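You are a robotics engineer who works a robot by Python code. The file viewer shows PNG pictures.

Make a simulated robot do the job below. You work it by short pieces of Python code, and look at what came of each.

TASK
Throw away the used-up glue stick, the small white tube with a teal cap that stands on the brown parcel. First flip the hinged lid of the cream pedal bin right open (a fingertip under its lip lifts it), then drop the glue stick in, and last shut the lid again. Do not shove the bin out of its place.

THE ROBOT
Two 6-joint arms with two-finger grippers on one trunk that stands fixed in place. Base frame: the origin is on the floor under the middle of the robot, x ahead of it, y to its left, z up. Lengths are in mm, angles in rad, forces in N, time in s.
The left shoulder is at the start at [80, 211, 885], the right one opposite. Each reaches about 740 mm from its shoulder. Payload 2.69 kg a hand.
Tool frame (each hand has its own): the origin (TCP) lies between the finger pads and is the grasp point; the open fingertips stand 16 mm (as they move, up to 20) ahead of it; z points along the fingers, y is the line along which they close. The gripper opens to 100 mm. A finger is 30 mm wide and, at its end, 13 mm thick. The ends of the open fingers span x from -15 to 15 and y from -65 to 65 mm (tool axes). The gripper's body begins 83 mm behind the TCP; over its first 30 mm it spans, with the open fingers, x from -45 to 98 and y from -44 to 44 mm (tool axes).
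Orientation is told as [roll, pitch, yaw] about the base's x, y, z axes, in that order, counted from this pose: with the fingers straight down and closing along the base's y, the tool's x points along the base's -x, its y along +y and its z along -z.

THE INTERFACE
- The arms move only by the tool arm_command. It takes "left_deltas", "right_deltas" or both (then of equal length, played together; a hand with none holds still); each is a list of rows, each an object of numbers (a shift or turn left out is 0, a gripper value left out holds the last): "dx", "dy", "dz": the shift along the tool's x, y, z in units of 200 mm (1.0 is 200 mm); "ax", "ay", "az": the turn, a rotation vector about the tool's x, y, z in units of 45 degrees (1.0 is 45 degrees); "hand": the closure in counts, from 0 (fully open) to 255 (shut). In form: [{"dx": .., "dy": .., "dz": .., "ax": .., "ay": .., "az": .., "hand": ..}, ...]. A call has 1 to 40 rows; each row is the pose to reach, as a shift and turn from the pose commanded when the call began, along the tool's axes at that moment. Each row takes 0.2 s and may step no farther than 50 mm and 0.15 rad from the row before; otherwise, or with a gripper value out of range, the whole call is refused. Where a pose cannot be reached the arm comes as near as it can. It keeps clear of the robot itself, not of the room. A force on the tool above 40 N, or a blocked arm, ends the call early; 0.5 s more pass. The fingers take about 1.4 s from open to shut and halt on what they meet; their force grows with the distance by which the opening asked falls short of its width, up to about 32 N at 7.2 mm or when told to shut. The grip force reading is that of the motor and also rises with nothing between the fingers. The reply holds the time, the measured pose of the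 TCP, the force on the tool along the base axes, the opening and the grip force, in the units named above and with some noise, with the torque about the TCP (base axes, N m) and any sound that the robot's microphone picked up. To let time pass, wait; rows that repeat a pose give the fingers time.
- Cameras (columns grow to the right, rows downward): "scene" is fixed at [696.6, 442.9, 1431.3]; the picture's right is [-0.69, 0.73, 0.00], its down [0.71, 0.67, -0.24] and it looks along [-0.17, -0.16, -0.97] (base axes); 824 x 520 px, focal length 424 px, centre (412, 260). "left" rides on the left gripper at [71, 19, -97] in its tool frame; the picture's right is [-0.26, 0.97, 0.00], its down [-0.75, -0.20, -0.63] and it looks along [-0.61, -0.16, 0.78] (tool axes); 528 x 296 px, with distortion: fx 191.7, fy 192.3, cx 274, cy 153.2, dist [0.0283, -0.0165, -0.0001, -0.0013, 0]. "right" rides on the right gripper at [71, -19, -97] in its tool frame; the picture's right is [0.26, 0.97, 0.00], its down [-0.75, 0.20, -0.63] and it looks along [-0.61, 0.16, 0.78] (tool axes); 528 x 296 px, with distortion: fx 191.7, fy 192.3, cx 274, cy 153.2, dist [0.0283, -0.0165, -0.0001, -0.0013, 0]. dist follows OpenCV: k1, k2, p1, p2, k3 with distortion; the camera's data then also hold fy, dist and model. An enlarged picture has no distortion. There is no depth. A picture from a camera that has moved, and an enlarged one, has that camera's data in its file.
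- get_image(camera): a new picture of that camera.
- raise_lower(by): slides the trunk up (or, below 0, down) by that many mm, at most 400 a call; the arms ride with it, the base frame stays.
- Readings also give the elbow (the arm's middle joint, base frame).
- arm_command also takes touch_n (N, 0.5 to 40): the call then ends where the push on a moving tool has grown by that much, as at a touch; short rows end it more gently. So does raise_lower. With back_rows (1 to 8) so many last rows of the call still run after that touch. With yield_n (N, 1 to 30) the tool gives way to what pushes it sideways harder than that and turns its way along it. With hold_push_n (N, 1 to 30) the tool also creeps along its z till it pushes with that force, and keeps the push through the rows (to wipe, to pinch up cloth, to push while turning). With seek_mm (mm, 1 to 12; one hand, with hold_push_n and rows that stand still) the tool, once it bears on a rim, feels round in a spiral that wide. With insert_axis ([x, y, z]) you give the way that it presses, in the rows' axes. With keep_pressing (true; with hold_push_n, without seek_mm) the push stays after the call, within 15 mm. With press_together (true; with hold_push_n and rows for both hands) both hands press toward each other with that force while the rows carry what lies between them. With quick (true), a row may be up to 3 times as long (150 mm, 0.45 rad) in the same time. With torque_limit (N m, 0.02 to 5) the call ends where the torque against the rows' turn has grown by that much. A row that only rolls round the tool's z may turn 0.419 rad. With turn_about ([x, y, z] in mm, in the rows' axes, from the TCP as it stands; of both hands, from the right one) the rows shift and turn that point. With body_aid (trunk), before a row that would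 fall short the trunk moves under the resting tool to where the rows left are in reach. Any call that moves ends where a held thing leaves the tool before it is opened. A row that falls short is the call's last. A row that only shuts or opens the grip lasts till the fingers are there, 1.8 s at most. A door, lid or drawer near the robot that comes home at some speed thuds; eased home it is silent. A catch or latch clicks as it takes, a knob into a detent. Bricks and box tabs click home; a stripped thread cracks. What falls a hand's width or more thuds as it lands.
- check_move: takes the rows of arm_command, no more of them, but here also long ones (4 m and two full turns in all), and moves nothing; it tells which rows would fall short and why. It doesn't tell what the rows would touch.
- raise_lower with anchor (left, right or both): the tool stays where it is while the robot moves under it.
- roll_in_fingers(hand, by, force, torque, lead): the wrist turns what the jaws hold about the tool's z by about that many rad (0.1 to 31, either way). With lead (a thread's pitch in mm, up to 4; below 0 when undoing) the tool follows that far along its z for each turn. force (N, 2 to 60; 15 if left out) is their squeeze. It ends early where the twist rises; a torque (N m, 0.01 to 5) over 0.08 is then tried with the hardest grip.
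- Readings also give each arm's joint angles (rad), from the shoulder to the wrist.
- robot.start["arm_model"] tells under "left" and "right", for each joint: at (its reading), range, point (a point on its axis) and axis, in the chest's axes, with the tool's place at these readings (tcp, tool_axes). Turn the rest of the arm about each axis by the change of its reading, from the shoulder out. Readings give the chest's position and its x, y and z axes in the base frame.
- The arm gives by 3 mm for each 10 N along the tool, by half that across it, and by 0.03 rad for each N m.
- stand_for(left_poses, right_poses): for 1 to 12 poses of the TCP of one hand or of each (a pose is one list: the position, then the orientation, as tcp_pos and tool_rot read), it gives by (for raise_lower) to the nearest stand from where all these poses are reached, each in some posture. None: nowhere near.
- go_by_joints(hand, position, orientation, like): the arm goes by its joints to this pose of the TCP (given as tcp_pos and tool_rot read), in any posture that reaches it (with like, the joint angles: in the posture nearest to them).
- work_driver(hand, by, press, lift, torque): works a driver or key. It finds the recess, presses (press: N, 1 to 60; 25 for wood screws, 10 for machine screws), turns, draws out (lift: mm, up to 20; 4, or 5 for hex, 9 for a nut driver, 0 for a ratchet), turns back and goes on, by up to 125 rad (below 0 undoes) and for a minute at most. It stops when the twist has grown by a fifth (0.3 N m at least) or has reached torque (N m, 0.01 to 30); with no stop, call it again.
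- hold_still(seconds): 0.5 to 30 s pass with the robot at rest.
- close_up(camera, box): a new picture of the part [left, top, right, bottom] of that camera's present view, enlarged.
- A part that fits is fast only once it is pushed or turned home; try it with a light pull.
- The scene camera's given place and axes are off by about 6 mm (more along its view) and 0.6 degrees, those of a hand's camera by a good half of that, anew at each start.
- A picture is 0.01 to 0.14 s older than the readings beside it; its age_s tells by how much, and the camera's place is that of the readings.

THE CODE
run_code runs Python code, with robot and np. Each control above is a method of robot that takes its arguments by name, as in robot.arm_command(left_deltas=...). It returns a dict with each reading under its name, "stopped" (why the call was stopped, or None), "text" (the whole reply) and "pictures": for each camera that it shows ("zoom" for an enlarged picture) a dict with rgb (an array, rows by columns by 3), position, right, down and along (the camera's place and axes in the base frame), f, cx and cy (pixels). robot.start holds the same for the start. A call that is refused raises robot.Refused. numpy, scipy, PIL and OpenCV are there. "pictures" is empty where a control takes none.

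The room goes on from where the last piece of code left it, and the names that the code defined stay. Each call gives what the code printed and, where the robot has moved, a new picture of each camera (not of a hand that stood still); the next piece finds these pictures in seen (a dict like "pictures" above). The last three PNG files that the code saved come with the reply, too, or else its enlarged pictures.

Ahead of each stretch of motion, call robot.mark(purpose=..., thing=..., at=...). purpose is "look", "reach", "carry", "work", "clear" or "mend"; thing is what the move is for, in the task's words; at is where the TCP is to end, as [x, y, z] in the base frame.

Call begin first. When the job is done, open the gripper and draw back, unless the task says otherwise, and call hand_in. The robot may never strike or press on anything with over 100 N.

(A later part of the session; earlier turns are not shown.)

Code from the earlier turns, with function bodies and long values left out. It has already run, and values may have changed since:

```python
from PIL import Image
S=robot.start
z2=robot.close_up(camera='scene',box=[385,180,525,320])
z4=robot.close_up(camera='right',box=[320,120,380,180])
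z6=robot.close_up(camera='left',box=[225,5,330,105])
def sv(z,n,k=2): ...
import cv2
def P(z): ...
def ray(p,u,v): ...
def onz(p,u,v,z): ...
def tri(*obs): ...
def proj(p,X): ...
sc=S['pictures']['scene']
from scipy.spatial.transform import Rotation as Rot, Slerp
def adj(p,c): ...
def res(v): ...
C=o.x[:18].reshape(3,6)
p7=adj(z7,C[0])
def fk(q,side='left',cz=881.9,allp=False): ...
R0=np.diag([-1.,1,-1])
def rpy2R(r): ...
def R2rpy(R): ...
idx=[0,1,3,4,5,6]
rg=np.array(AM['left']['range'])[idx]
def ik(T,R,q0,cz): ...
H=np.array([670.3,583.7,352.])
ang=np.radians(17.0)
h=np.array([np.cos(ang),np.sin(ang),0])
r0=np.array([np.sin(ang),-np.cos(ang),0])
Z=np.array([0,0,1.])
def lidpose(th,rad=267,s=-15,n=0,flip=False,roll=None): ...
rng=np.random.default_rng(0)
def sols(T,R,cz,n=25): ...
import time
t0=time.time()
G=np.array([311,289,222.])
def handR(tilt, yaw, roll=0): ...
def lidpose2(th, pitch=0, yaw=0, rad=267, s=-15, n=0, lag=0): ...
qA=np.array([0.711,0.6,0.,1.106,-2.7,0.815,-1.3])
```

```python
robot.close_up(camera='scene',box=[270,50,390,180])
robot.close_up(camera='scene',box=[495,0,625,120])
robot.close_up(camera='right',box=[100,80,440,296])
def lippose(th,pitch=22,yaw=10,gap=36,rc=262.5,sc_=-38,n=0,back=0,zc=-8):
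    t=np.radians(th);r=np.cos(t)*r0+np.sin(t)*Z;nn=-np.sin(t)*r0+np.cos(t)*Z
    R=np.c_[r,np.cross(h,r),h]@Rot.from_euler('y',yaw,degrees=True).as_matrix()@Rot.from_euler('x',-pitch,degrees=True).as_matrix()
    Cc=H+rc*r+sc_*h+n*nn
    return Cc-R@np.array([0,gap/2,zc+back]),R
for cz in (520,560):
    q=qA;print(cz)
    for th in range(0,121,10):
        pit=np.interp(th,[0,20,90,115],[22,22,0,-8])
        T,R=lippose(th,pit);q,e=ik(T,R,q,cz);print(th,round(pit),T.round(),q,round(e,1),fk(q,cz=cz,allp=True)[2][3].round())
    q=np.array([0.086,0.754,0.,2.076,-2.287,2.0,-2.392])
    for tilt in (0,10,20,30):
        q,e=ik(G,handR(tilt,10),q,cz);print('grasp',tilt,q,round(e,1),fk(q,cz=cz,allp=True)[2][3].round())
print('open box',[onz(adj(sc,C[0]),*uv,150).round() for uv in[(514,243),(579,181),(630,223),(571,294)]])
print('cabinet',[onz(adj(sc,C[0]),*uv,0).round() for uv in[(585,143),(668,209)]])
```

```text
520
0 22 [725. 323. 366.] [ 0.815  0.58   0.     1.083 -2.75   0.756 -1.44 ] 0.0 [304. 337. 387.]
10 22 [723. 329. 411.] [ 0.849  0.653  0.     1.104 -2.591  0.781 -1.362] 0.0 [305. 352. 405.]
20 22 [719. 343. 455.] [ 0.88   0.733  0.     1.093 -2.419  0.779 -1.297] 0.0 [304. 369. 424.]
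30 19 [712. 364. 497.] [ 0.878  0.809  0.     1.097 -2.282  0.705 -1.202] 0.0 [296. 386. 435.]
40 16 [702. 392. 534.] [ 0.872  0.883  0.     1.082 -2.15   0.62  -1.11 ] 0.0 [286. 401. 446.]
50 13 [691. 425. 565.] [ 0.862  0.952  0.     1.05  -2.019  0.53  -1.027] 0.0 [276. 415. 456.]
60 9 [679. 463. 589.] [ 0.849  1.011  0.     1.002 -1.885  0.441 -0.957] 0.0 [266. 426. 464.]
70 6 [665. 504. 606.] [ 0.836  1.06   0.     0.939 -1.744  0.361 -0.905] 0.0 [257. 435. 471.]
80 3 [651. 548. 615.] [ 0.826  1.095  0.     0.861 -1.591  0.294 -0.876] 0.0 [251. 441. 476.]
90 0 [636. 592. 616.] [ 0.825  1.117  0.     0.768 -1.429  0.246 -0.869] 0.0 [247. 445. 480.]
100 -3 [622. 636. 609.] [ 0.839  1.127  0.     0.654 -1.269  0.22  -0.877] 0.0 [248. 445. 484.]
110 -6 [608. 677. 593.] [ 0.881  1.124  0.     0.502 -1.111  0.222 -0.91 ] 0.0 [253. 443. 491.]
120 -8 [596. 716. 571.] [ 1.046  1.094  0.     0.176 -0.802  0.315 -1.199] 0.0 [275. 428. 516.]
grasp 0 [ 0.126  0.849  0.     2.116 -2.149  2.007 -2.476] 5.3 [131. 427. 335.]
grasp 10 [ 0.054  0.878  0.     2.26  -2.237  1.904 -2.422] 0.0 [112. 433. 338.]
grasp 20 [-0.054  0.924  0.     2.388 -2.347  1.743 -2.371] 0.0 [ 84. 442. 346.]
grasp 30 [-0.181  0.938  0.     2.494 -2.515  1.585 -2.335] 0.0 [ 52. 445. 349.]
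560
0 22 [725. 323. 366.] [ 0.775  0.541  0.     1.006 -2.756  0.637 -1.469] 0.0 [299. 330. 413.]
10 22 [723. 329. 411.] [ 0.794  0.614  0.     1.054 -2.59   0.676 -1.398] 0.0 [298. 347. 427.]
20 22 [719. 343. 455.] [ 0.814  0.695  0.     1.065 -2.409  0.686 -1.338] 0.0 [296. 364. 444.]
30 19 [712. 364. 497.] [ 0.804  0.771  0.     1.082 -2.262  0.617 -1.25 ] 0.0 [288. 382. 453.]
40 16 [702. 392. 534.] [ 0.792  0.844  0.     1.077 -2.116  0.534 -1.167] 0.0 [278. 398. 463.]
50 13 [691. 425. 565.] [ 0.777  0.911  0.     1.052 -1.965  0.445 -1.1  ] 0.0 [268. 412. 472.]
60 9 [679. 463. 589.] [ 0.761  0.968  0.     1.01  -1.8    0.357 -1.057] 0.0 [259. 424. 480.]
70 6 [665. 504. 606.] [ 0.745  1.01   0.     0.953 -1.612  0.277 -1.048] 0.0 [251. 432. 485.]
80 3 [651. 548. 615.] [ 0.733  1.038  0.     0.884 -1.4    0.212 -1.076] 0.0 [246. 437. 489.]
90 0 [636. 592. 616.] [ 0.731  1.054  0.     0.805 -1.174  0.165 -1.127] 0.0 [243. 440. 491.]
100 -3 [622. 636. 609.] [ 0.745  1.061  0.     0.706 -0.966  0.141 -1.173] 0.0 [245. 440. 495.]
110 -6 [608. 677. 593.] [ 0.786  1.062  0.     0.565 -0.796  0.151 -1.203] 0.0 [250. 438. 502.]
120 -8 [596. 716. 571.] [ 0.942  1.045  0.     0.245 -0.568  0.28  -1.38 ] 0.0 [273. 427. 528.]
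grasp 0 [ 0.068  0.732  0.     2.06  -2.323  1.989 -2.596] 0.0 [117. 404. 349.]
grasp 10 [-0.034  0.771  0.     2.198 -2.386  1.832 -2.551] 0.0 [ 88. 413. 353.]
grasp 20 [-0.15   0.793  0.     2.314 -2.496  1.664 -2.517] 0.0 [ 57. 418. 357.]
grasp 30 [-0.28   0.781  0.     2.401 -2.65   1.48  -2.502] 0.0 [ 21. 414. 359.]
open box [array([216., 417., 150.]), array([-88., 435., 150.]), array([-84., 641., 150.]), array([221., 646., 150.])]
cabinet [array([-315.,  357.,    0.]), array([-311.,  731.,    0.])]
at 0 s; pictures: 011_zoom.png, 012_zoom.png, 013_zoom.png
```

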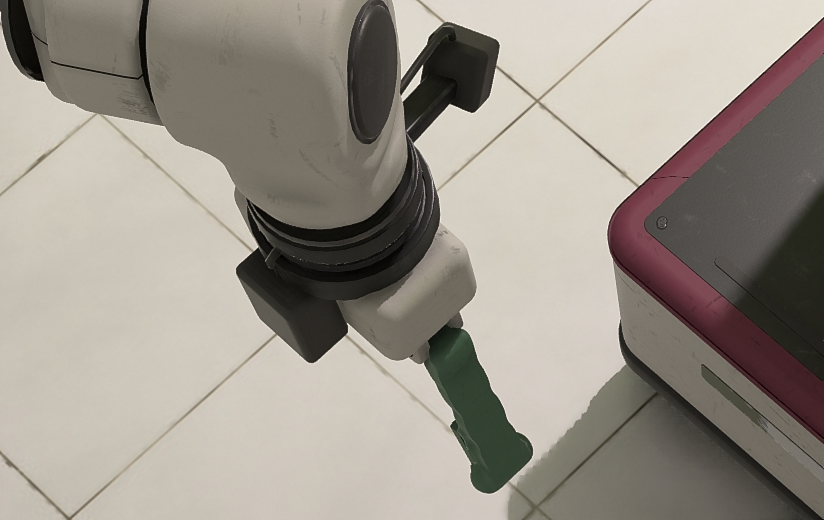

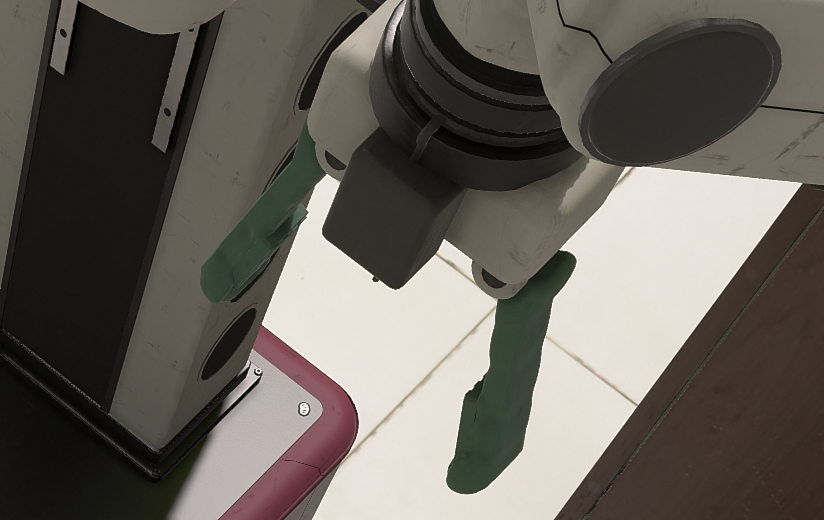

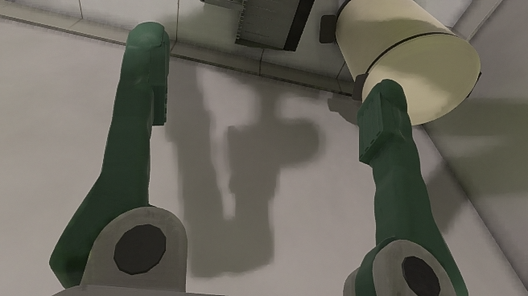

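```python
zb=robot.close_up(camera='scene',box=[500,170,640,310])
zl=robot.close_up(camera='left',box=[280,0,400,60])
def pose6(T,R): return [float(v) for v in np.r_[T,R2rpy(R)]]
ps=[lippose(0,back=60,n=-8),lippose(0),lippose(50,13),lippose(105,-4),(G,handR(12,10)),(np.array([680,452,380.]),handR(55,20))]
r=robot.stand_for(left_poses=[pose6(*p) for p in ps]);print(r['text'])
cz=540
q0=np.array(S['left_joint angles']);q1,e=ik(*ps[0],qA,cz);print(q1,e)
for u in np.linspace(0,1,11):
    T,R,pts=fk(q0+(q1-q0)*u,cz=cz,allp=True);print(T.round(),R[:,2],'elbow',pts[3].round(),'wrist',pts[5].round())
print('straight')
T0,R_0=fk(q0,cz=cz);sl=Slerp([0,1],Rot.from_matrix([R_0,ps[0][1]]));q=q0
for u in np.linspace(0,1,11):
    q,e=ik(T0+(ps[0][0]-T0)*u,sl(u).as_matrix(),q,cz);T,R,pts=fk(q,cz=cz,allp=True);print(T.round(),q,round(e,1),'elbow',pts[3].round(),'wrist',pts[5].round())
```

```text
by: -300.0
[ 0.627  0.627  0.     1.461 -2.786  0.926 -1.294] 1.8870751870749854e-13
[238. 297. 508.] [-0.     0.001 -1.   ] elbow [ 96. 478. 653.] wrist [239. 297. 713.]
[297. 300. 499.] [ 0.189 -0.071 -0.979] elbow [115. 487. 623.] wrist [258. 314. 700.]
[355. 303. 495.] [ 0.362 -0.126 -0.924] elbow [134. 491. 591.] wrist [280. 329. 684.]
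[410. 308. 492.] [ 0.511 -0.157 -0.845] elbow [154. 491. 560.] wrist [305. 341. 665.]
[461. 316. 488.] [ 0.636 -0.163 -0.755] elbow [173. 485. 529.] wrist [331. 349. 642.]
[508. 324. 481.] [ 0.734 -0.143 -0.664] elbow [192. 475. 499.] wrist [358. 353. 617.]
[551. 331. 470.] [ 0.808 -0.104 -0.58 ] elbow [209. 460. 470.] wrist [385. 353. 589.]
[588. 336. 454.] [ 0.859 -0.052 -0.509] elbow [226. 440. 443.] wrist [412. 347. 558.]
[621. 337. 433.] [ 0.892  0.007 -0.453] elbow [240. 417. 418.] wrist [438. 335. 526.]
[648. 331. 408.] [ 0.911  0.064 -0.408] elbow [253. 390. 395.] wrist [461. 318. 492.]
[670. 317. 380.] [ 0.92   0.113 -0.375] elbow [264. 360. 376.] wrist [481. 293. 457.]
straight
[238. 297. 508.] [ 0.527  1.923  0.     2.199 -0.969  1.763 -2.388] 0.0 elbow [ 96. 478. 653.] wrist [239. 297. 713.]
[282. 299. 495.] [ 0.475  1.844  0.     2.126 -1.082  1.669 -2.304] 0.0 elbow [107. 485. 633.] wrist [260. 315. 699.]
[325. 301. 483.] [ 0.506  1.671  0.     2.063 -1.242  1.666 -2.168] 0.0 elbow [131. 492. 591.] wrist [280. 330. 681.]
[368. 303. 470.] [ 0.49   1.565  0.     2.01  -1.384  1.587 -2.07 ] 0.0 elbow [144. 493. 563.] wrist [299. 341. 659.]
[411. 305. 457.] [ 0.485  1.448  0.     1.963 -1.544  1.513 -1.966] 0.0 elbow [158. 490. 532.] wrist [318. 347. 635.]
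[454. 307. 444.] [ 0.487  1.323  0.     1.917 -1.72   1.441 -1.86 ] 0.0 elbow [174. 482. 501.] wrist [338. 348. 608.]
[497. 309. 431.] [ 0.494  1.189  0.     1.869 -1.913  1.368 -1.755] 0.0 elbow [189. 469. 468.] wrist [360. 345. 579.]
[540. 311. 419.] [ 0.507  1.048  0.     1.809 -2.12   1.288 -1.654] 0.0 elbow [206. 449. 437.] wrist [384. 338. 549.]
[583. 313. 406.] [ 0.53   0.903  0.     1.729 -2.335  1.193 -1.553] 0.0 elbow [223. 424. 409.] wrist [412. 326. 518.]
[626. 315. 393.] [ 0.567  0.76   0.     1.617 -2.556  1.073 -1.441] 0.0 elbow [242. 394. 387.] wrist [444. 311. 487.]
[670. 317. 380.] [ 0.627  0.627  0.     1.461 -2.786  0.926 -1.294] 0.0 elbow [264. 360. 376.] wrist [481. 293. 457.]
at 0 s; pictures: scene, 014_zoom.png, 015_zoom.png
```

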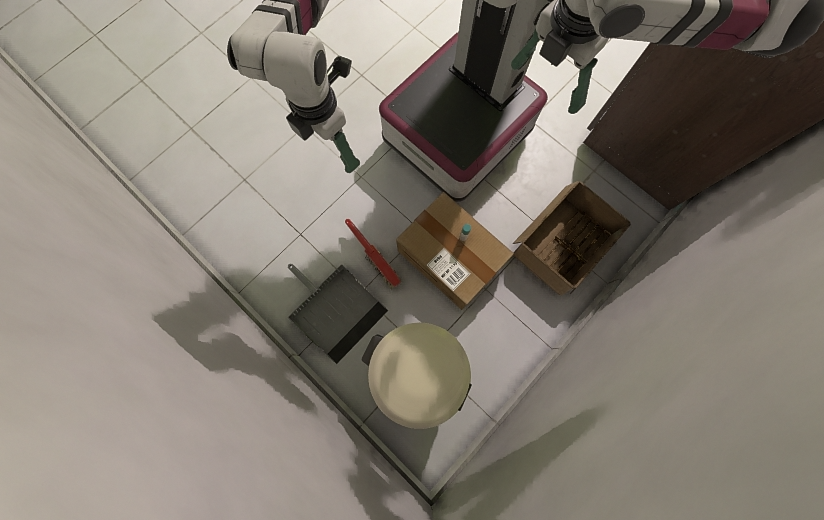

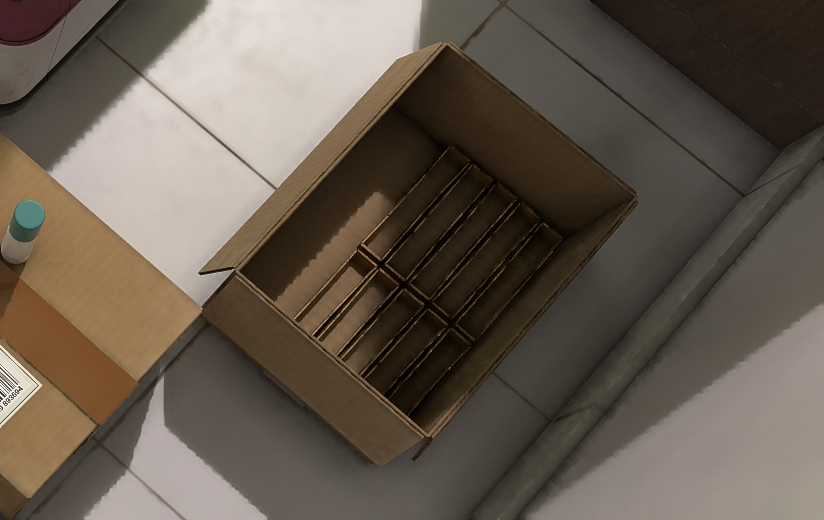

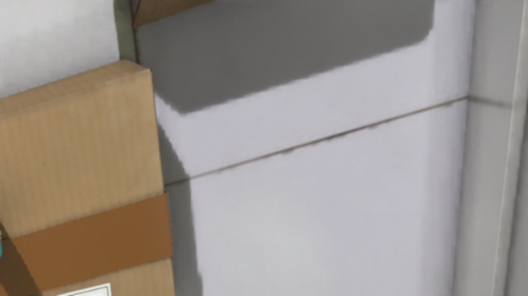

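```python
pb=adj(zb,C[0])
B=onz(pb,397,103,4);print(B)
for z in (150,180,210,240,270,300):print(z,onz(pb,444,45,z).round(),onz(pb,237,271,z).round(),onz(pb,427,437,z).round())
zz=robot.close_up(camera='scene',box=[550,172,610,232])
q=np.array([0.086,0.754,0.,2.076,-2.287,2.0,-2.392])
for cz in (540,560,580):
  for tilt,yaw in ((0,10),(10,10),(10,-30),(20,-30),(20,-60),(30,-50)):
    q,e=ik(G,handR(tilt,yaw),q,cz);print(cz,'grasp',tilt,yaw,q,round(e,1),fk(q,cz=cz,allp=True)[2][3].round())
```

```text
[-94.782 440.375   4.   ]
150 [-84. 437. 150.] [197. 437. 150.] [200. 640. 150.]
180 [-65. 437. 180.] [209. 437. 180.] [211. 636. 180.]
210 [-47. 437. 210.] [221. 437. 210.] [223. 631. 210.]
240 [-29. 437. 240.] [232. 437. 240.] [235. 626. 240.]
270 [-10. 437. 270.] [244. 437. 270.] [246. 622. 270.]
300 [  8. 437. 300.] [256. 437. 300.] [258. 617. 300.]
540 grasp 0 10 [ 0.098  0.786  0.     2.09  -2.241  2.007 -2.536] 2.1 [124. 415. 341.]
540 grasp 10 10 [ 0.008  0.825  0.     2.231 -2.314  1.871 -2.487] 0.0 [100. 424. 345.]
540 grasp 10 -30 [-0.036  0.953  0.     2.253 -2.147  1.722 -3.002] 28.7 [ 89. 447. 373.]
540 grasp 20 -30 [-0.187  1.073  0.     2.289 -2.145  1.391 -3.002] 24.4 [ 55. 466. 402.]
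540 grasp 20 -60 [-1.079  2.566  0.     2.061 -1.891 -0.294 -3.002] 50.1 [229. 402. 675.]
540 grasp 30 -50 [-1.152  2.566  0.     2.023 -1.762 -0.431 -3.002] 35.2 [232. 406. 664.]
560 grasp 0 10 [-1.145  2.566  0.     2.128 -0.717 -0.063 -3.002] 58.6 [232. 405. 685.]
560 grasp 10 10 [-1.152  2.566  0.     2.14  -0.748 -0.167 -3.002] 53.5 [232. 406. 684.]
560 grasp 10 -30 [-1.128  2.566  0.     2.082 -1.399 -0.176 -3.002] 60.7 [231. 404. 688.]
560 grasp 20 -30 [-1.152  2.566  0.     2.068 -1.428 -0.282 -3.002] 50.3 [232. 406. 684.]
560 grasp 20 -60 [-1.132  2.566  0.     2.027 -1.899 -0.336 -3.002] 63.1 [231. 405. 687.]
560 grasp 30 -50 [-1.152  2.566  0.     2.024 -1.761 -0.409 -3.002] 52.5 [232. 406. 684.]
580 grasp 0 10 [-1.152  2.566  0.     2.121 -0.719 -0.06  -3.002] 71.2 [232. 406. 704.]
580 grasp 10 10 [-1.152  2.566  0.     2.132 -0.748 -0.15  -3.002] 67.9 [232. 406. 704.]
580 grasp 10 -30 [-1.152  2.566  0.     2.07  -1.405 -0.19  -3.002] 73.8 [232. 406. 704.]
580 grasp 20 -30 [-1.152  2.566  0.     2.066 -1.427 -0.265 -3.002] 66.9 [232. 406. 704.]
580 grasp 20 -60 [-1.152  2.566  0.     2.015 -1.901 -0.341 -3.002] 77.3 [232. 406. 704.]
580 grasp 30 -50 [-1.152  2.566  0.     2.024 -1.76  -0.388 -3.002] 70.6 [232. 406. 704.]
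at 0 s; pictures: 018_zoom.png
```

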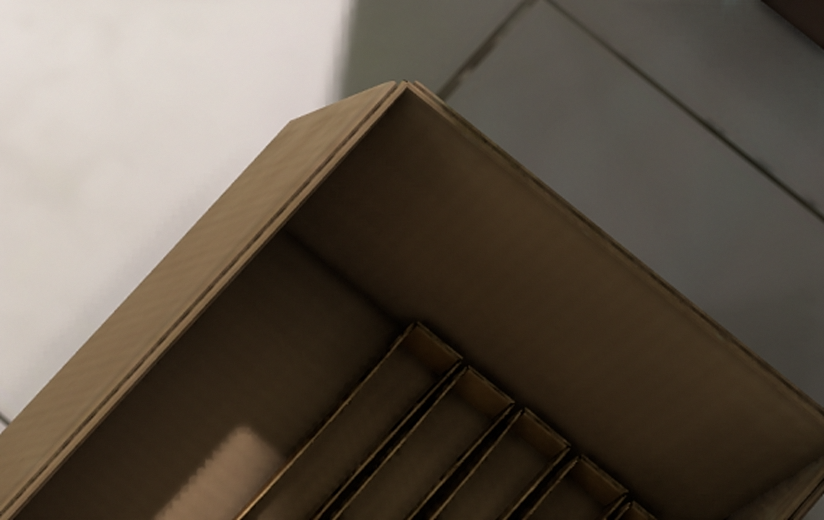

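```python
ST={'T':np.array(S['left_tcp_pos'],float),'R':rpy2R(S['left_tool_rot']),'hand':0,'r':S}
def mkrows(poses,T0=None,R_0=None):
    T0=ST['T'] if T0 is None else T0;R_0=ST['R'] if R_0 is None else R_0
    rows=[]
    for T,R,hd in poses:
        d=R_0.T@(T-T0)/200;a=Rot.from_matrix(R_0.T@R).as_rotvec()/(np.pi/4)
        rows.append(dict(dx=float(d[0]),dy=float(d[1]),dz=float(d[2]),ax=float(a[0]),ay=float(a[1]),az=float(a[2]),hand=int(round(hd))))
    return rows
def sample(fn,vmax=36,wmax=.11,nmin=3,ramp=2.5):
    us=np.linspace(0,1,301);ps=[fn(u) for u in us]
    c=np.r_[0,np.cumsum([max(np.linalg.norm(b[0]-a[0])/vmax,Rot.from_matrix(a[1].T@b[1]).magnitude()/wmax,1e-6) for a,b in zip(ps,ps[1:])])]
    n=max(nmin,int(np.ceil(c[-1]+ramp)))
    k=np.arange(n)+.5;v=np.minimum(1,np.minimum(k,n-k)/ramp);s=np.cumsum(v)/v.sum()*c[-1]
    return [fn(float(u)) for u in np.interp(s,c,us)]
def bez(pts,u):
    p=[np.array(x,float) for x in pts]
    while len(p)>1:p=[a+(b-a)*u for a,b in zip(p,p[1:])]
    return p[0]
def curve(T1,R1,hand=None,via=(),rspan=(0,1),hspan=(0,1),frm=None):
    T0,R_0,h0=(ST['T'].copy(),ST['R'].copy(),ST['hand']) if frm is None else frm
    h1=h0 if hand is None else hand
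    sl=Slerp([0,1],Rot.from_matrix([R_0,R1]))
    return lambda u:(bez([T0,*via,T1],u),sl(float(np.interp(u,rspan,[0,1]))).as_matrix(),np.interp(u,hspan,[h0,h1]))
def show(r):
    print('stopped',r['stopped'])
    print('\n'.join(l for l in r['text'].split('\n') if not l.startswith(('right_','chest axes','trunk travel'))))
def sim(poses,every=1):
    q=np.array(ST['r']['left_joint angles']);cz=ST['r']['chest position'][2]
    for i,(T,R,hd) in enumerate(poses):
        q,e=ik(T,R,q,cz)
        if i%every==0 or e>.5 or i==len(poses)-1:print(i,T.round(),q,round(e,1),'elbow',fk(q,cz=cz,allp=True)[2][3].round(),round(hd))
def play(poses,**kw):
    r=robot.arm_command(left_deltas=mkrows(poses),**kw);ST['r']=r
    if r['stopped'] is None: ST['T'],ST['R'],ST['hand']=poses[-1][0].copy(),poses[-1][1].copy(),int(round(poses[-1][2]))
    else: ST['T'],ST['R']=np.array(r['left_tcp_pos'],float),rpy2R(r['left_tool_rot'])
    show(r)
    print('err',np.array(r['left_tcp_pos'])-poses[-1][0],Rot.from_matrix(rpy2R(r['left_tool_rot'])@poses[-1][1].T).as_rotvec())
    return r
Tp,Rp=lippose(0,back=55,n=-8)
robot.mark(purpose='reach',thing='lip of the pedal bin lid',at=[float(v) for v in Tp])
r=robot.raise_lower(by=-330);ST['r']=r;show(r)
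ST['T']=np.array(r['left_tcp_pos'],float);ST['R']=rpy2R(r['left_tool_rot'])
ps=sample(curve(Tp,Rp,160,via=[Tp-Rp[:,2]*200],rspan=(0,.97),hspan=(.2,.9)))
ck=robot.check_move(left_deltas=mkrows(ps));print(ck)
sim(ps,3)
gl=robot.get_image(camera='left')
uv=proj(gl['pictures']['left'],[311,289,200])[0];print(uv)
zg=robot.close_up(camera='left',box=[int(uv[0]-70),max(0,int(uv[1]-50)),int(uv[0]+70),int(uv[1]+50)]);sv(zg,'a.png')
```

```text
stopped None
time: 4.6
left_tcp_pos: [237.6, 296.8, 521.4]
left_tool_rot: [0.002, 0.001, -0.002]
left_wrist_force: [-0.4, 0.1, 0.0]
left_moment: [0.02, 0.01, -0.02]
left_width: 99.8
left_grip_force: 0.1
left_joint angles: [0.529, 1.922, 0.0, 2.201, -0.97, 1.765, -2.384]
left_elbow: [95.1, 478.0, 665.3]
chest position: [0.3, 0.9, 553.5]
{'stopped': None, 'text': 'left hand would fall short: row 12, 13, 14, 15, 16, 17, 18, 19, 20, 21 (row 12: joint 6 at its end (1 is at the shoulder); short by 25.0 mm and 0.105 rad; another posture of the arm reaches the last pose; with body_aid the robot looks for a place from which the rows are in reach)', 'left hand would fall short': 'row 12, 13, 14, 15, 16, 17, 18, 19, 20, 21 (row 12: joint 6 at its end (1 is at the shoulder); short by 25.0 mm and 0.105 rad; another posture of the arm reaches the last pose; with body_aid the robot looks for a place from which the rows are in reach)', 'pictures': {}}
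0 [243. 297. 520.] [ 0.512  1.928  0.     2.193 -0.977  1.74  -2.385] 0.0 elbow [ 96. 478. 667.] 0
3 [311. 297. 501.] [ 0.235  2.06   0.     2.08  -1.01   1.339 -2.406] 0.0 elbow [ 89. 465. 694.] 0
6 [387. 298. 479.] [-0.114  2.245  0.     1.989 -0.879  0.804 -2.411] 0.0 elbow [107. 438. 730.] 25
9 [459. 300. 456.] [-0.447  2.416  0.     1.961 -0.484  0.269 -2.569] 0.0 elbow [151. 411. 745.] 61
10 [482. 301. 449.] [-0.537  2.459  0.     2.053  0.036  0.037 -3.002] 0.8 elbow [166. 404. 744.] 73
11 [505. 302. 441.] [-0.545  2.486  0.     2.053 -0.007 -0.039 -2.855] 22.3 elbow [170. 398. 748.] 85
12 [527. 304. 433.] [-0.63   2.566  0.     1.978 -0.692 -0.232 -2.031] 36.4 elbow [190. 383. 749.] 98
13 [549. 305. 426.] [-0.686  2.566  0.     1.941 -0.798 -0.339 -1.852] 49.8 elbow [196. 385. 743.] 110
14 [571. 307. 418.] [-0.731  2.566  0.     1.911 -0.827 -0.42  -1.746] 65.7 elbow [201. 387. 737.] 122
15 [592. 309. 410.] [-0.768  2.566  0.     1.885 -0.832 -0.483 -1.661] 83.4 elbow [205. 389. 732.] 134
16 [613. 310. 402.] [-0.798  2.566  0.     1.861 -0.826 -0.531 -1.585] 102.2 elbow [208. 390. 728.] 146
17 [634. 312. 394.] [-0.822  2.566  0.     1.839 -0.814 -0.568 -1.512] 121.8 elbow [210. 391. 725.] 158
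18 [654. 315. 386.] [-0.843  2.566  0.     1.818 -0.799 -0.597 -1.442] 142.0 elbow [212. 392. 722.] 160
19 [668. 316. 381.] [-0.854  2.566  0.     1.803 -0.796 -0.606 -1.403] 155.7 elbow [213. 392. 721.] 160
20 [674. 317. 378.] [-0.858  2.566  0.     1.794 -0.804 -0.605 -1.393] 161.8 elbow [213. 392. 720.] 160
[278.619  83.818]
at 5 s; pictures: scene, right, left, a.png
```

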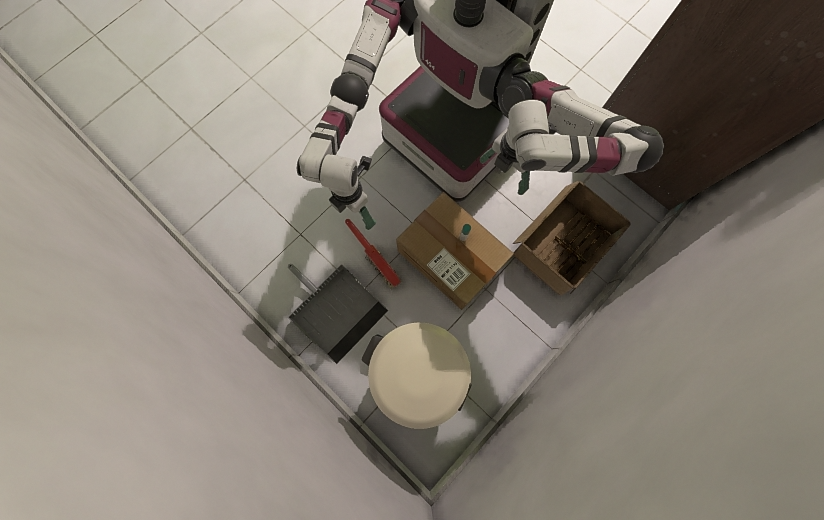

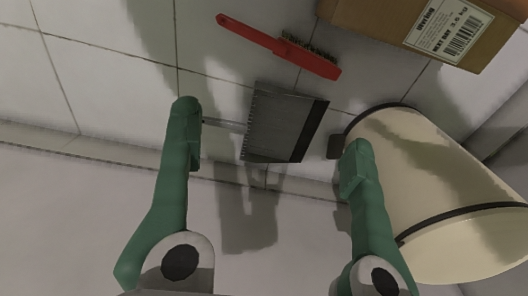

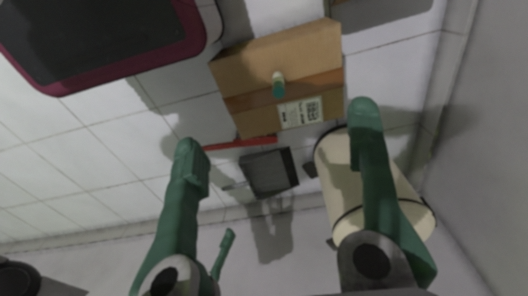

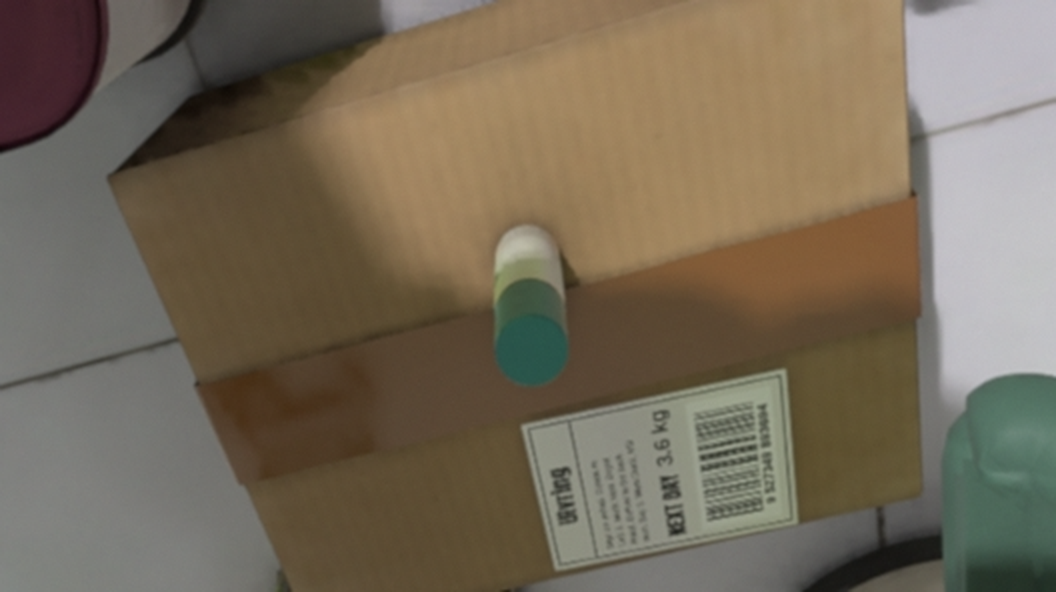

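```python
cz=553.5
def detJ(q):
    J=[];p0=fk(q,allp=True)[2][5]
    for i in (0,1,3):
        d=np.array(q,float);d[i]+=1e-4;J.append((fk(d,allp=True)[2][5]-p0)/1e-4)
    return np.linalg.det(np.array(J))/1e6
q0=np.array(ST['r']['left_joint angles']);q1,e=ik(Tp,Rp,qA,cz);print(q1,e)
print([round(detJ(q0+(q1-q0)*u),2) for u in np.linspace(0,1,11)])
def jcurve(q0,q1,T1,R1,hand,hspan=(0,1)):
    h0=ST['hand'];d0=ST['T']-fk(q0,cz=cz)[0];d1=T1-fk(q1,cz=cz)[0]
    def f(u):
        T,R=fk(q0+(q1-q0)*u,cz=cz);R=Rot.from_matrix(R).as_matrix()
        return T+d0*(1-u)+d1*u,(R1 if u>=1 else R),np.interp(u,hspan,[h0,hand])
    return f
ps=sample(jcurve(q0,q1,Tp,Rp,160,(.2,.9)))
print(robot.check_move(left_deltas=mkrows(ps))['text']);sim(ps,2)
print('cap',tri((adj(z2,C[0]),456.5,177),(zg,532/2,349/2),(z6,523/2,288/2)), 'base',tri((adj(z2,C[0]),442,213),(zg,527/2,256/2)))
```

```text
[ 0.619  0.604  0.     1.412 -2.797  0.871 -1.312] 2.377551820988107e-13
[np.float64(-1.71), np.float64(-0.15), np.float64(1.78), np.float64(4.08), np.float64(6.73), np.float64(9.65), np.float64(12.73), np.float64(15.83), np.float64(18.76), np.float64(21.29), np.float64(23.22)]
every row is in reach
0 [243. 297. 520.] [ 0.529  1.914  0.     2.197 -0.983  1.754 -2.374] 0.0 elbow [ 97. 479. 665.] 0
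2 [284. 298. 515.] [ 0.533  1.827  0.     2.144 -1.106  1.691 -2.303] 0.0 elbow [110. 485. 644.] 0
4 [335. 301. 510.] [ 0.544  1.709  0.     2.076 -1.265  1.621 -2.208] 0.0 elbow [128. 490. 616.] 0
6 [385. 305. 508.] [ 0.551  1.595  0.     2.007 -1.424  1.542 -2.115] 0.0 elbow [145. 492. 588.] 11
8 [435. 311. 505.] [ 0.559  1.476  0.     1.936 -1.588  1.462 -2.019] 0.0 elbow [162. 489. 559.] 32
10 [483. 319. 500.] [ 0.568  1.352  0.     1.862 -1.761  1.378 -1.918] 0.0 elbow [180. 481. 530.] 53
12 [530. 329. 490.] [ 0.577  1.22   0.     1.782 -1.944  1.289 -1.811] 0.0 elbow [199. 469. 499.] 76
14 [575. 337. 474.] [ 0.587  1.074  0.     1.695 -2.146  1.19  -1.693] 0.0 elbow [217. 450. 467.] 101
16 [618. 341. 446.] [ 0.598  0.907  0.     1.594 -2.378  1.077 -1.557] 0.0 elbow [237. 421. 434.] 130
18 [660. 329. 400.] [ 0.613  0.695  0.     1.467 -2.672  0.933 -1.386] 0.0 elbow [256. 377. 397.] 160
20 [674. 317. 378.] [ 0.619  0.604  0.     1.412 -2.797  0.871 -1.312] 0.0 elbow [263. 355. 384.] 160
cap (array([311. , 287.9, 246.7]), [1.0, 0.4, 1.4]) base (array([311.4, 288.4, 149.8]), [0.2, 0.2])
at 5 s; pictures: scene
```

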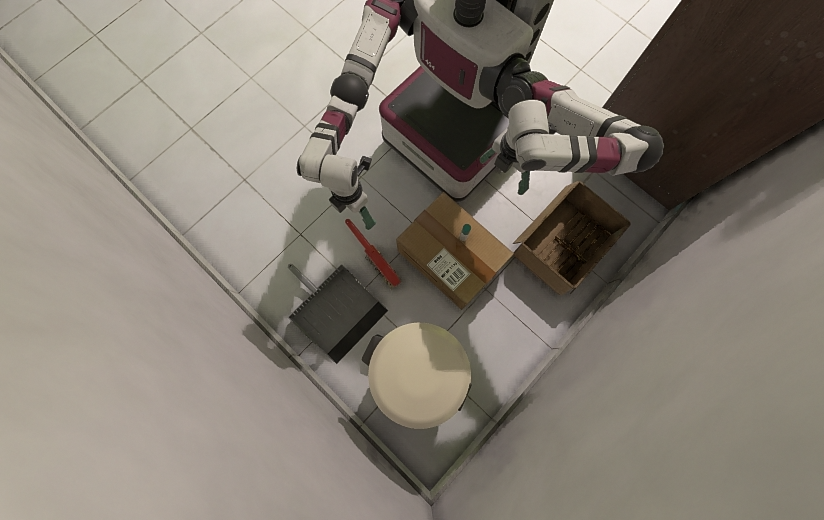

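```python
Ta,Ra=lippose(0,back=115,n=-8)
q1,e=ik(Ta,Ra,qA,cz);print(Ta,q1,e)
robot.mark(purpose='reach',thing='lip of the pedal bin lid',at=[float(v) for v in lippose(0,n=-8)[0]])
r=robot.go_by_joints(hand='left',position=[float(v) for v in Ta],orientation=[float(v) for v in R2rpy(Ra)],like=[float(v) for v in q1]);ST['r']=r;show(r)
ST['T'],ST['R']=Ta.copy(),Ra.copy()
print(R2rpy(Ra))
def zoomat(cam,X,w=60,hh=None):
    g=robot.get_image(camera=cam)['pictures'][cam];uv=proj(g,X)[0];Hh,Ww=g['rgb'].shape[:2];hh=hh or w*Hh/Ww
    return robot.close_up(camera=cam,box=[max(0,int(uv[0]-w)),max(0,int(uv[1]-hh)),min(Ww,int(uv[0]+w)),min(Hh,int(uv[1]+hh))])
za=zoomat('left',[735,335,352],60);sv(za,'a.png')
```

```text
[618.931 310.291 400.772] [ 0.503  0.697  0.     1.749 -2.785  1.071 -1.171] 2.848505786809631e-12
stopped None
time: 7.1
left_tcp_pos: [619.4, 310.5, 400.7]
left_tool_rot: [-1.185, -0.002, 1.691]
left_wrist_force: [-0.5, 0.3, -0.7]
left_moment: [0.01, 0.03, 0.05]
left_width: 99.8
left_grip_force: 0.0
left_joint angles: [0.508, 0.7, 0.0, 1.747, -2.78, 1.073, -1.176]
left_elbow: [231.8, 382.8, 380.5]
chest position: [0.2, 0.1, 552.9]
[-1.187  0.     1.693]
at 7 s; pictures: scene, left, a.png
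```

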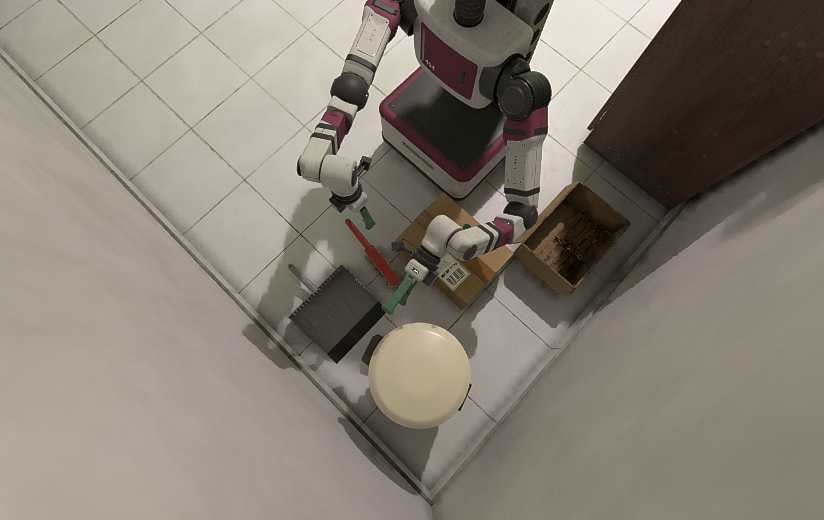

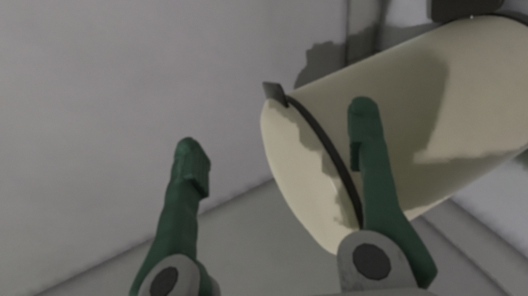

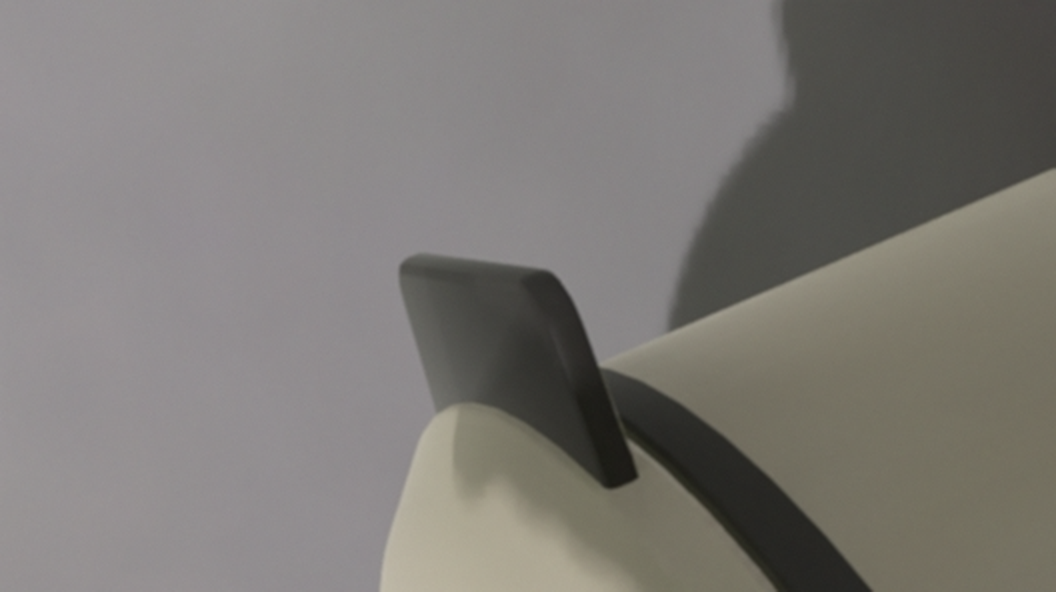

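```python
print('root top',tri((p7,502,165),(za,608/2,488/2)),tri((adj(z4,C[1]),494/2,138/2),(za,608/2,488/2)))
print('root bottom',tri((p7,502,165),(za,637/2,476/2)))
La=seen['left']
def overlay(p,curves,name,k=2):
    p=P(p);a=cv2.resize(p['rgb'],None,fx=k,fy=k,interpolation=cv2.INTER_CUBIC).copy()
    for pts,col in curves:
        uv=proj(p,np.array(pts))*k
        cv2.polylines(a,[np.clip(np.round(uv*8),-1e6,1e6).astype(np.int32)],False,col,1,cv2.LINE_AA,3)
    Image.fromarray(a).save(name)
Cn=np.array([705.9,466.5,0])
def circ(R,z,c=None):
    c=Cn if c is None else c
    return [c+[R*np.cos(t),R*np.sin(t),z] for t in np.linspace(0,2*np.pi,120)]
def tab(z,c=None):
    c=Cn if c is None else c
    return [c+a*r0+s*h+z*Z for a,s in[(119,-37.5),(139,-34),(143,-29),(143,29),(139,34),(119,37.5)]]
cv=[(tab(356),(255,0,0)),(tab(352),(255,255,0)),(circ(125,350),(0,255,255)),(circ(122,340),(0,0,255)),(circ(120,15),(0,255,0))]
overlay(za,cv,'a.png');overlay(La,cv,'b.png')
zs=robot.close_up(camera='scene',box=[350,255,450,365])
Tm=np.array(ST['r']['left_tcp_pos']);Rm=rpy2R(ST['r']['left_tool_rot'])
fing=lambda y:[Tm+Rm@np.array(v) for v in[(-15,y,-20),(-15,y,16),(15,y,16),(15,y,-20)]]
overlay(adj(zs,C[0]),[(tab(356),(255,0,0)),(fing(-57),(255,255,0)),(fing(57),(0,255,255))],'c.png',1)
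```

```text
root top (array([702.7, 344.5, 358.5]), [1.4, 1.4]) (array([702.2, 343.3, 358. ]), [2.2, 2.2])
root bottom (array([702.6, 344.3, 354.5]), [1.6, 1.6])
at 7 s; pictures: a.png, b.png, c.png
```

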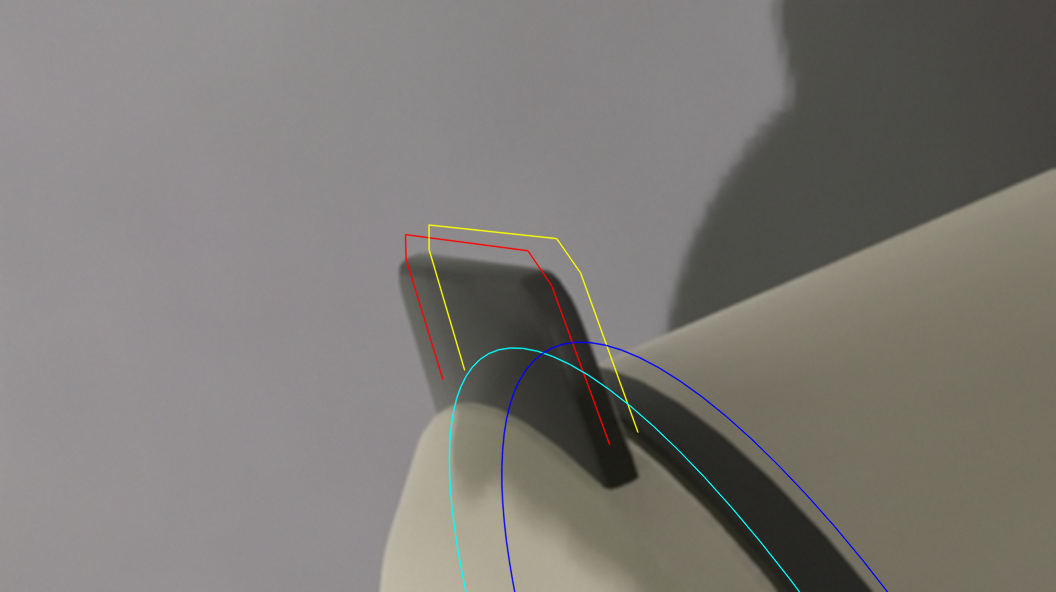

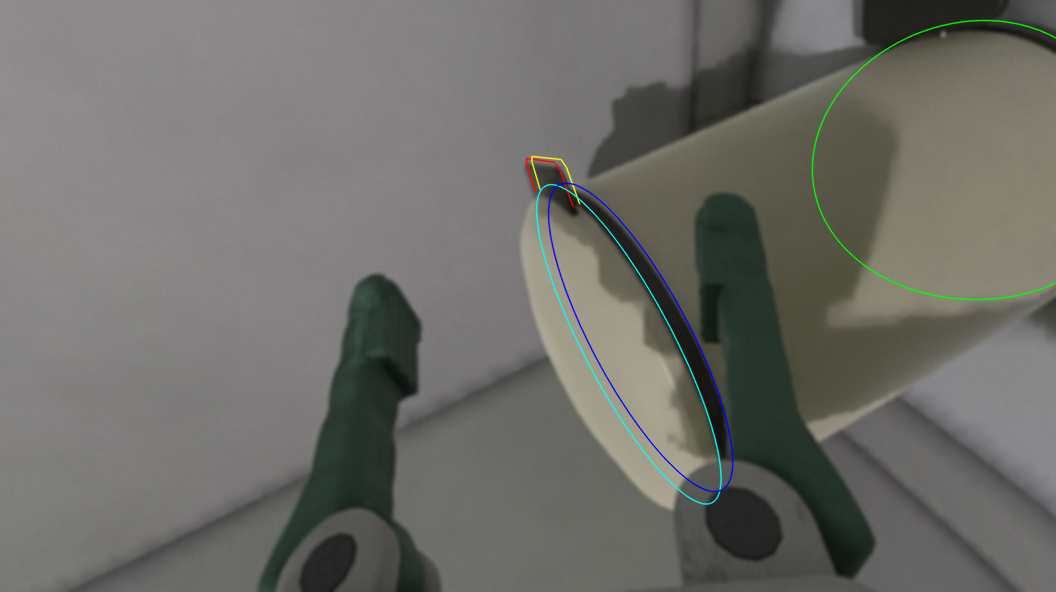

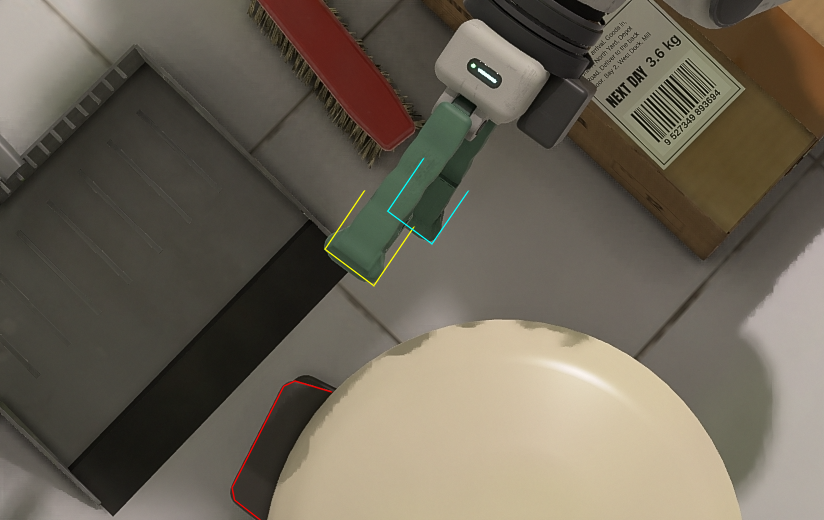

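```python
Tb,Rb=lippose(0,gap=40,back=38,n=-6)
ps=sample(curve(Tb,Rb,150,hspan=(0,.6)),vmax=22)
print(len(ps),robot.check_move(left_deltas=mkrows(ps))['text'])
r=play(ps)
za2=zoomat('left',[712,325,358],85);sv(za2,'a.png')
zs=robot.close_up(camera='scene',box=[350,290,420,370])
Tm=np.array(ST['r']['left_tcp_pos']);Rm=rpy2R(ST['r']['left_tool_rot'])
overlay(adj(zs,C[0]),[(tab(356),(255,0,0)),(fing(-25),(255,255,0)),(fing(25),(0,255,255))],'c.png',1)
```

```text
6 every row is in reach
stopped None
time: 8.6
left_tcp_pos: [691.2, 318.9, 374.8]
left_tool_rot: [-1.182, -0.001, 1.691]
left_wrist_force: [0.2, 0.5, -1.7]
left_moment: [-0.03, 0.04, -0.01]
left_width: 41.1
left_grip_force: 0.1
left_joint angles: [0.672, 0.588, 0.0, 1.299, -2.782, 0.817, -1.36]
left_elbow: [275.5, 345.9, 393.0]
left joints allow a turn about the tool's z of: [1.571, -4.363]
chest position: [0.2, 0.1, 552.9]
err [ 0.664 -0.183 -0.982] [ 0.     0.005 -0.002]
at 9 s; pictures: scene, left, a.png, c.png
```

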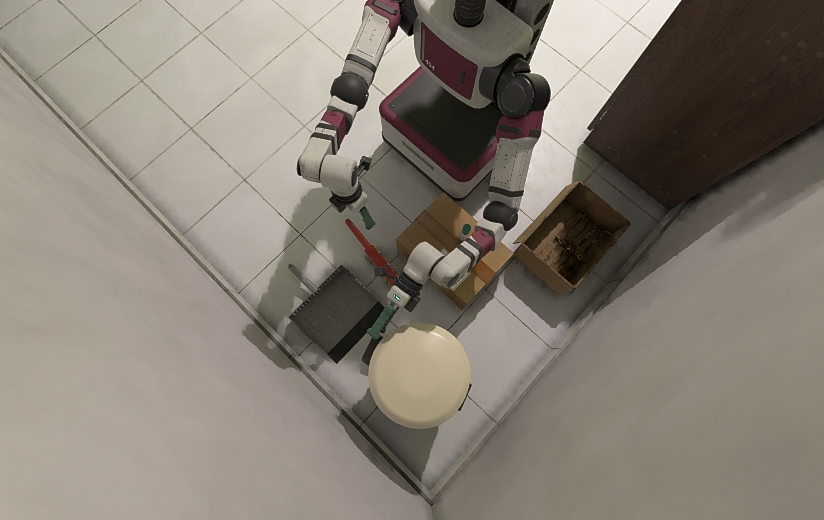

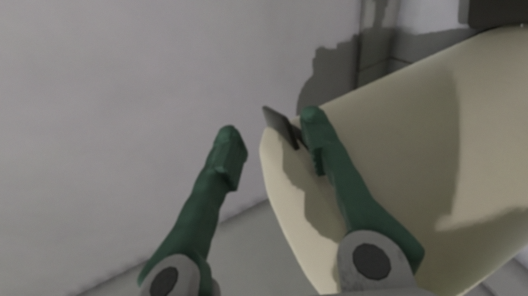

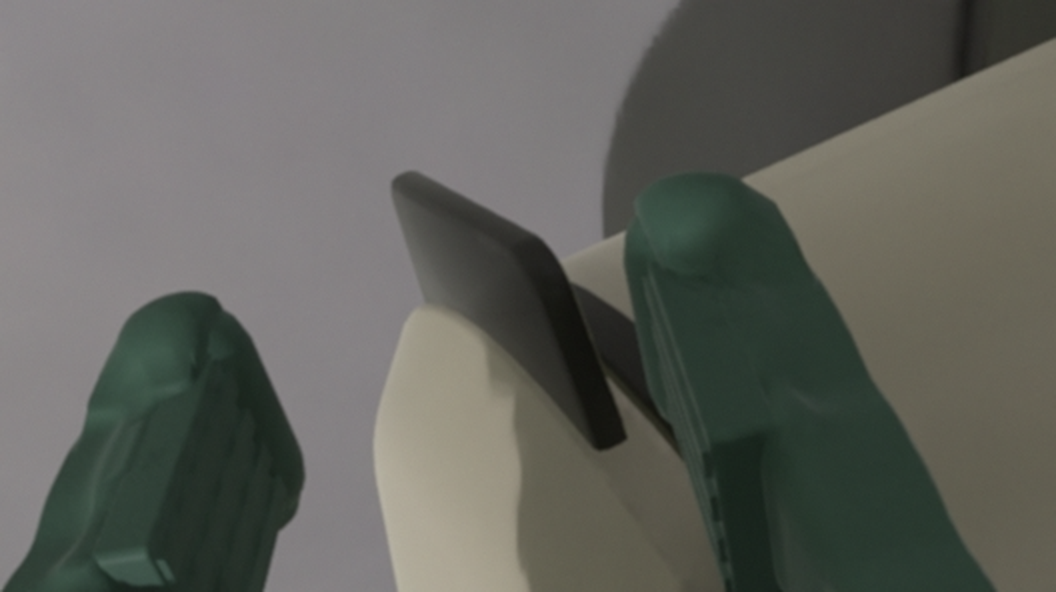

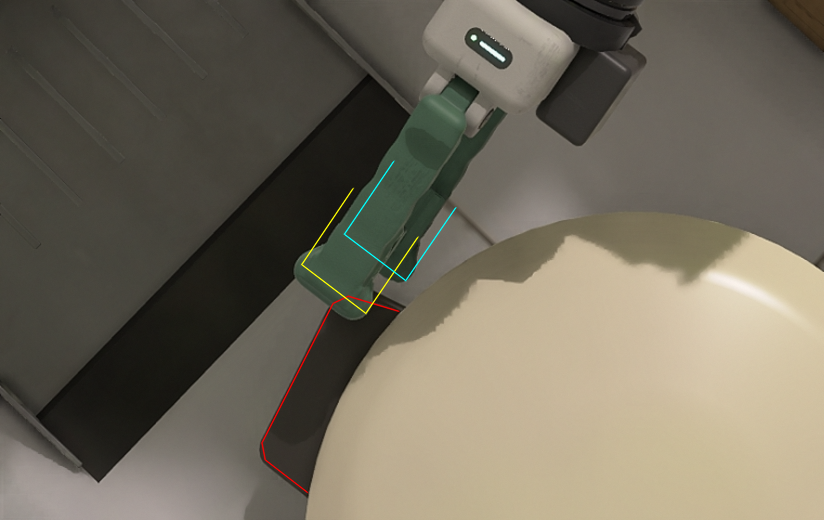

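```python
Tc_,Rc_=lippose(0,gap=40,back=0,n=-5)
ps=sample(curve(Tc_,Rc_),vmax=14,ramp=1)
r=play(ps,touch_n=3.5)
def arc(th,**kw):
    d=dict(pitch=np.interp(th,[0,20,90,115],[22,22,2,-6]),gap=40,rc=np.interp(th,[0,30],[262.5,260.5]),n=np.interp(th,[0,6],[-5,0]));d.update(kw)
    return lippose(th,**d)
if r['stopped'] is None:
    robot.mark(purpose='work',thing='hinged lid of the pedal bin',at=[float(v) for v in arc(100)[0]])
    ps=sample(lambda u:(*arc(55*u),150),vmax=20,ramp=4)
    ck=robot.check_move(left_deltas=mkrows(ps))['text'];print(len(ps),ck)
    if ck.startswith('every'):
        r=play(ps)
        za3=zoomat('left',ST['T']+ST['R'][:,2]*15,85)
        def lidrot(pts,th,Hh=None):
            Hh=H if Hh is None else Hh
            return (np.array(pts)-Hh)@Rot.from_rotvec(-h*np.radians(th)).as_matrix().T+Hh
        overlay(za3,[(lidrot(tab(357.5),55),(255,0,0)),(lidrot(tab(353.5),55),(255,255,0))],'a.png')
        zs=robot.close_up(camera='scene',box=[340,300,500,450])
        overlay(adj(zs,C[0]),[(lidrot(tab(357.5),55),(255,0,0)),(lidrot(circ(125,352),55),(0,255,255)),(circ(123,349),(0,0,255))],'c.png',1)
```

```text
stopped None
time: 10.5
left_tcp_pos: [726.0, 324.2, 362.0]
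left_tool_rot: [-1.182, 0.001, 1.691]
left_wrist_force: [-0.6, 0.5, -0.1]
left_moment: [0.01, -0.02, 0.0]
left_width: 41.1
left_grip_force: 0.1
left_joint angles: [0.78, 0.546, 0.0, 1.011, -2.751, 0.651, -1.471]
left_elbow: [296.5, 331.5, 406.5]
left joints allow a turn about the tool's z of: [1.396, -4.363]
chest position: [0.2, 0.1, 552.9]
err [ 0.494  0.823 -0.547] [-0.002  0.005 -0.002]
18 every row is in reach
stopped None
time: 14.4
left_tcp_pos: [685.2, 447.1, 576.5]
left_tool_rot: [-1.604, 0.939, 1.57]
left_wrist_force: [0.8, -2.2, -0.6]
left_moment: [0.01, 0.03, -0.01]
left_width: 41.1
left_grip_force: 0.2
left_joint angles: [0.785, 0.951, 0.0, 1.012, -1.833, 0.429, -1.124]
left_elbow: [265.4, 422.0, 473.5]
left joints allow a turn about the tool's z of: [1.92, -4.014]
chest position: [0.2, 0.1, 552.9]
err [ 0.207  1.067 -0.861] [-0.  0.  0.]
at 14 s; pictures: scene, left, a.png, c.png
```

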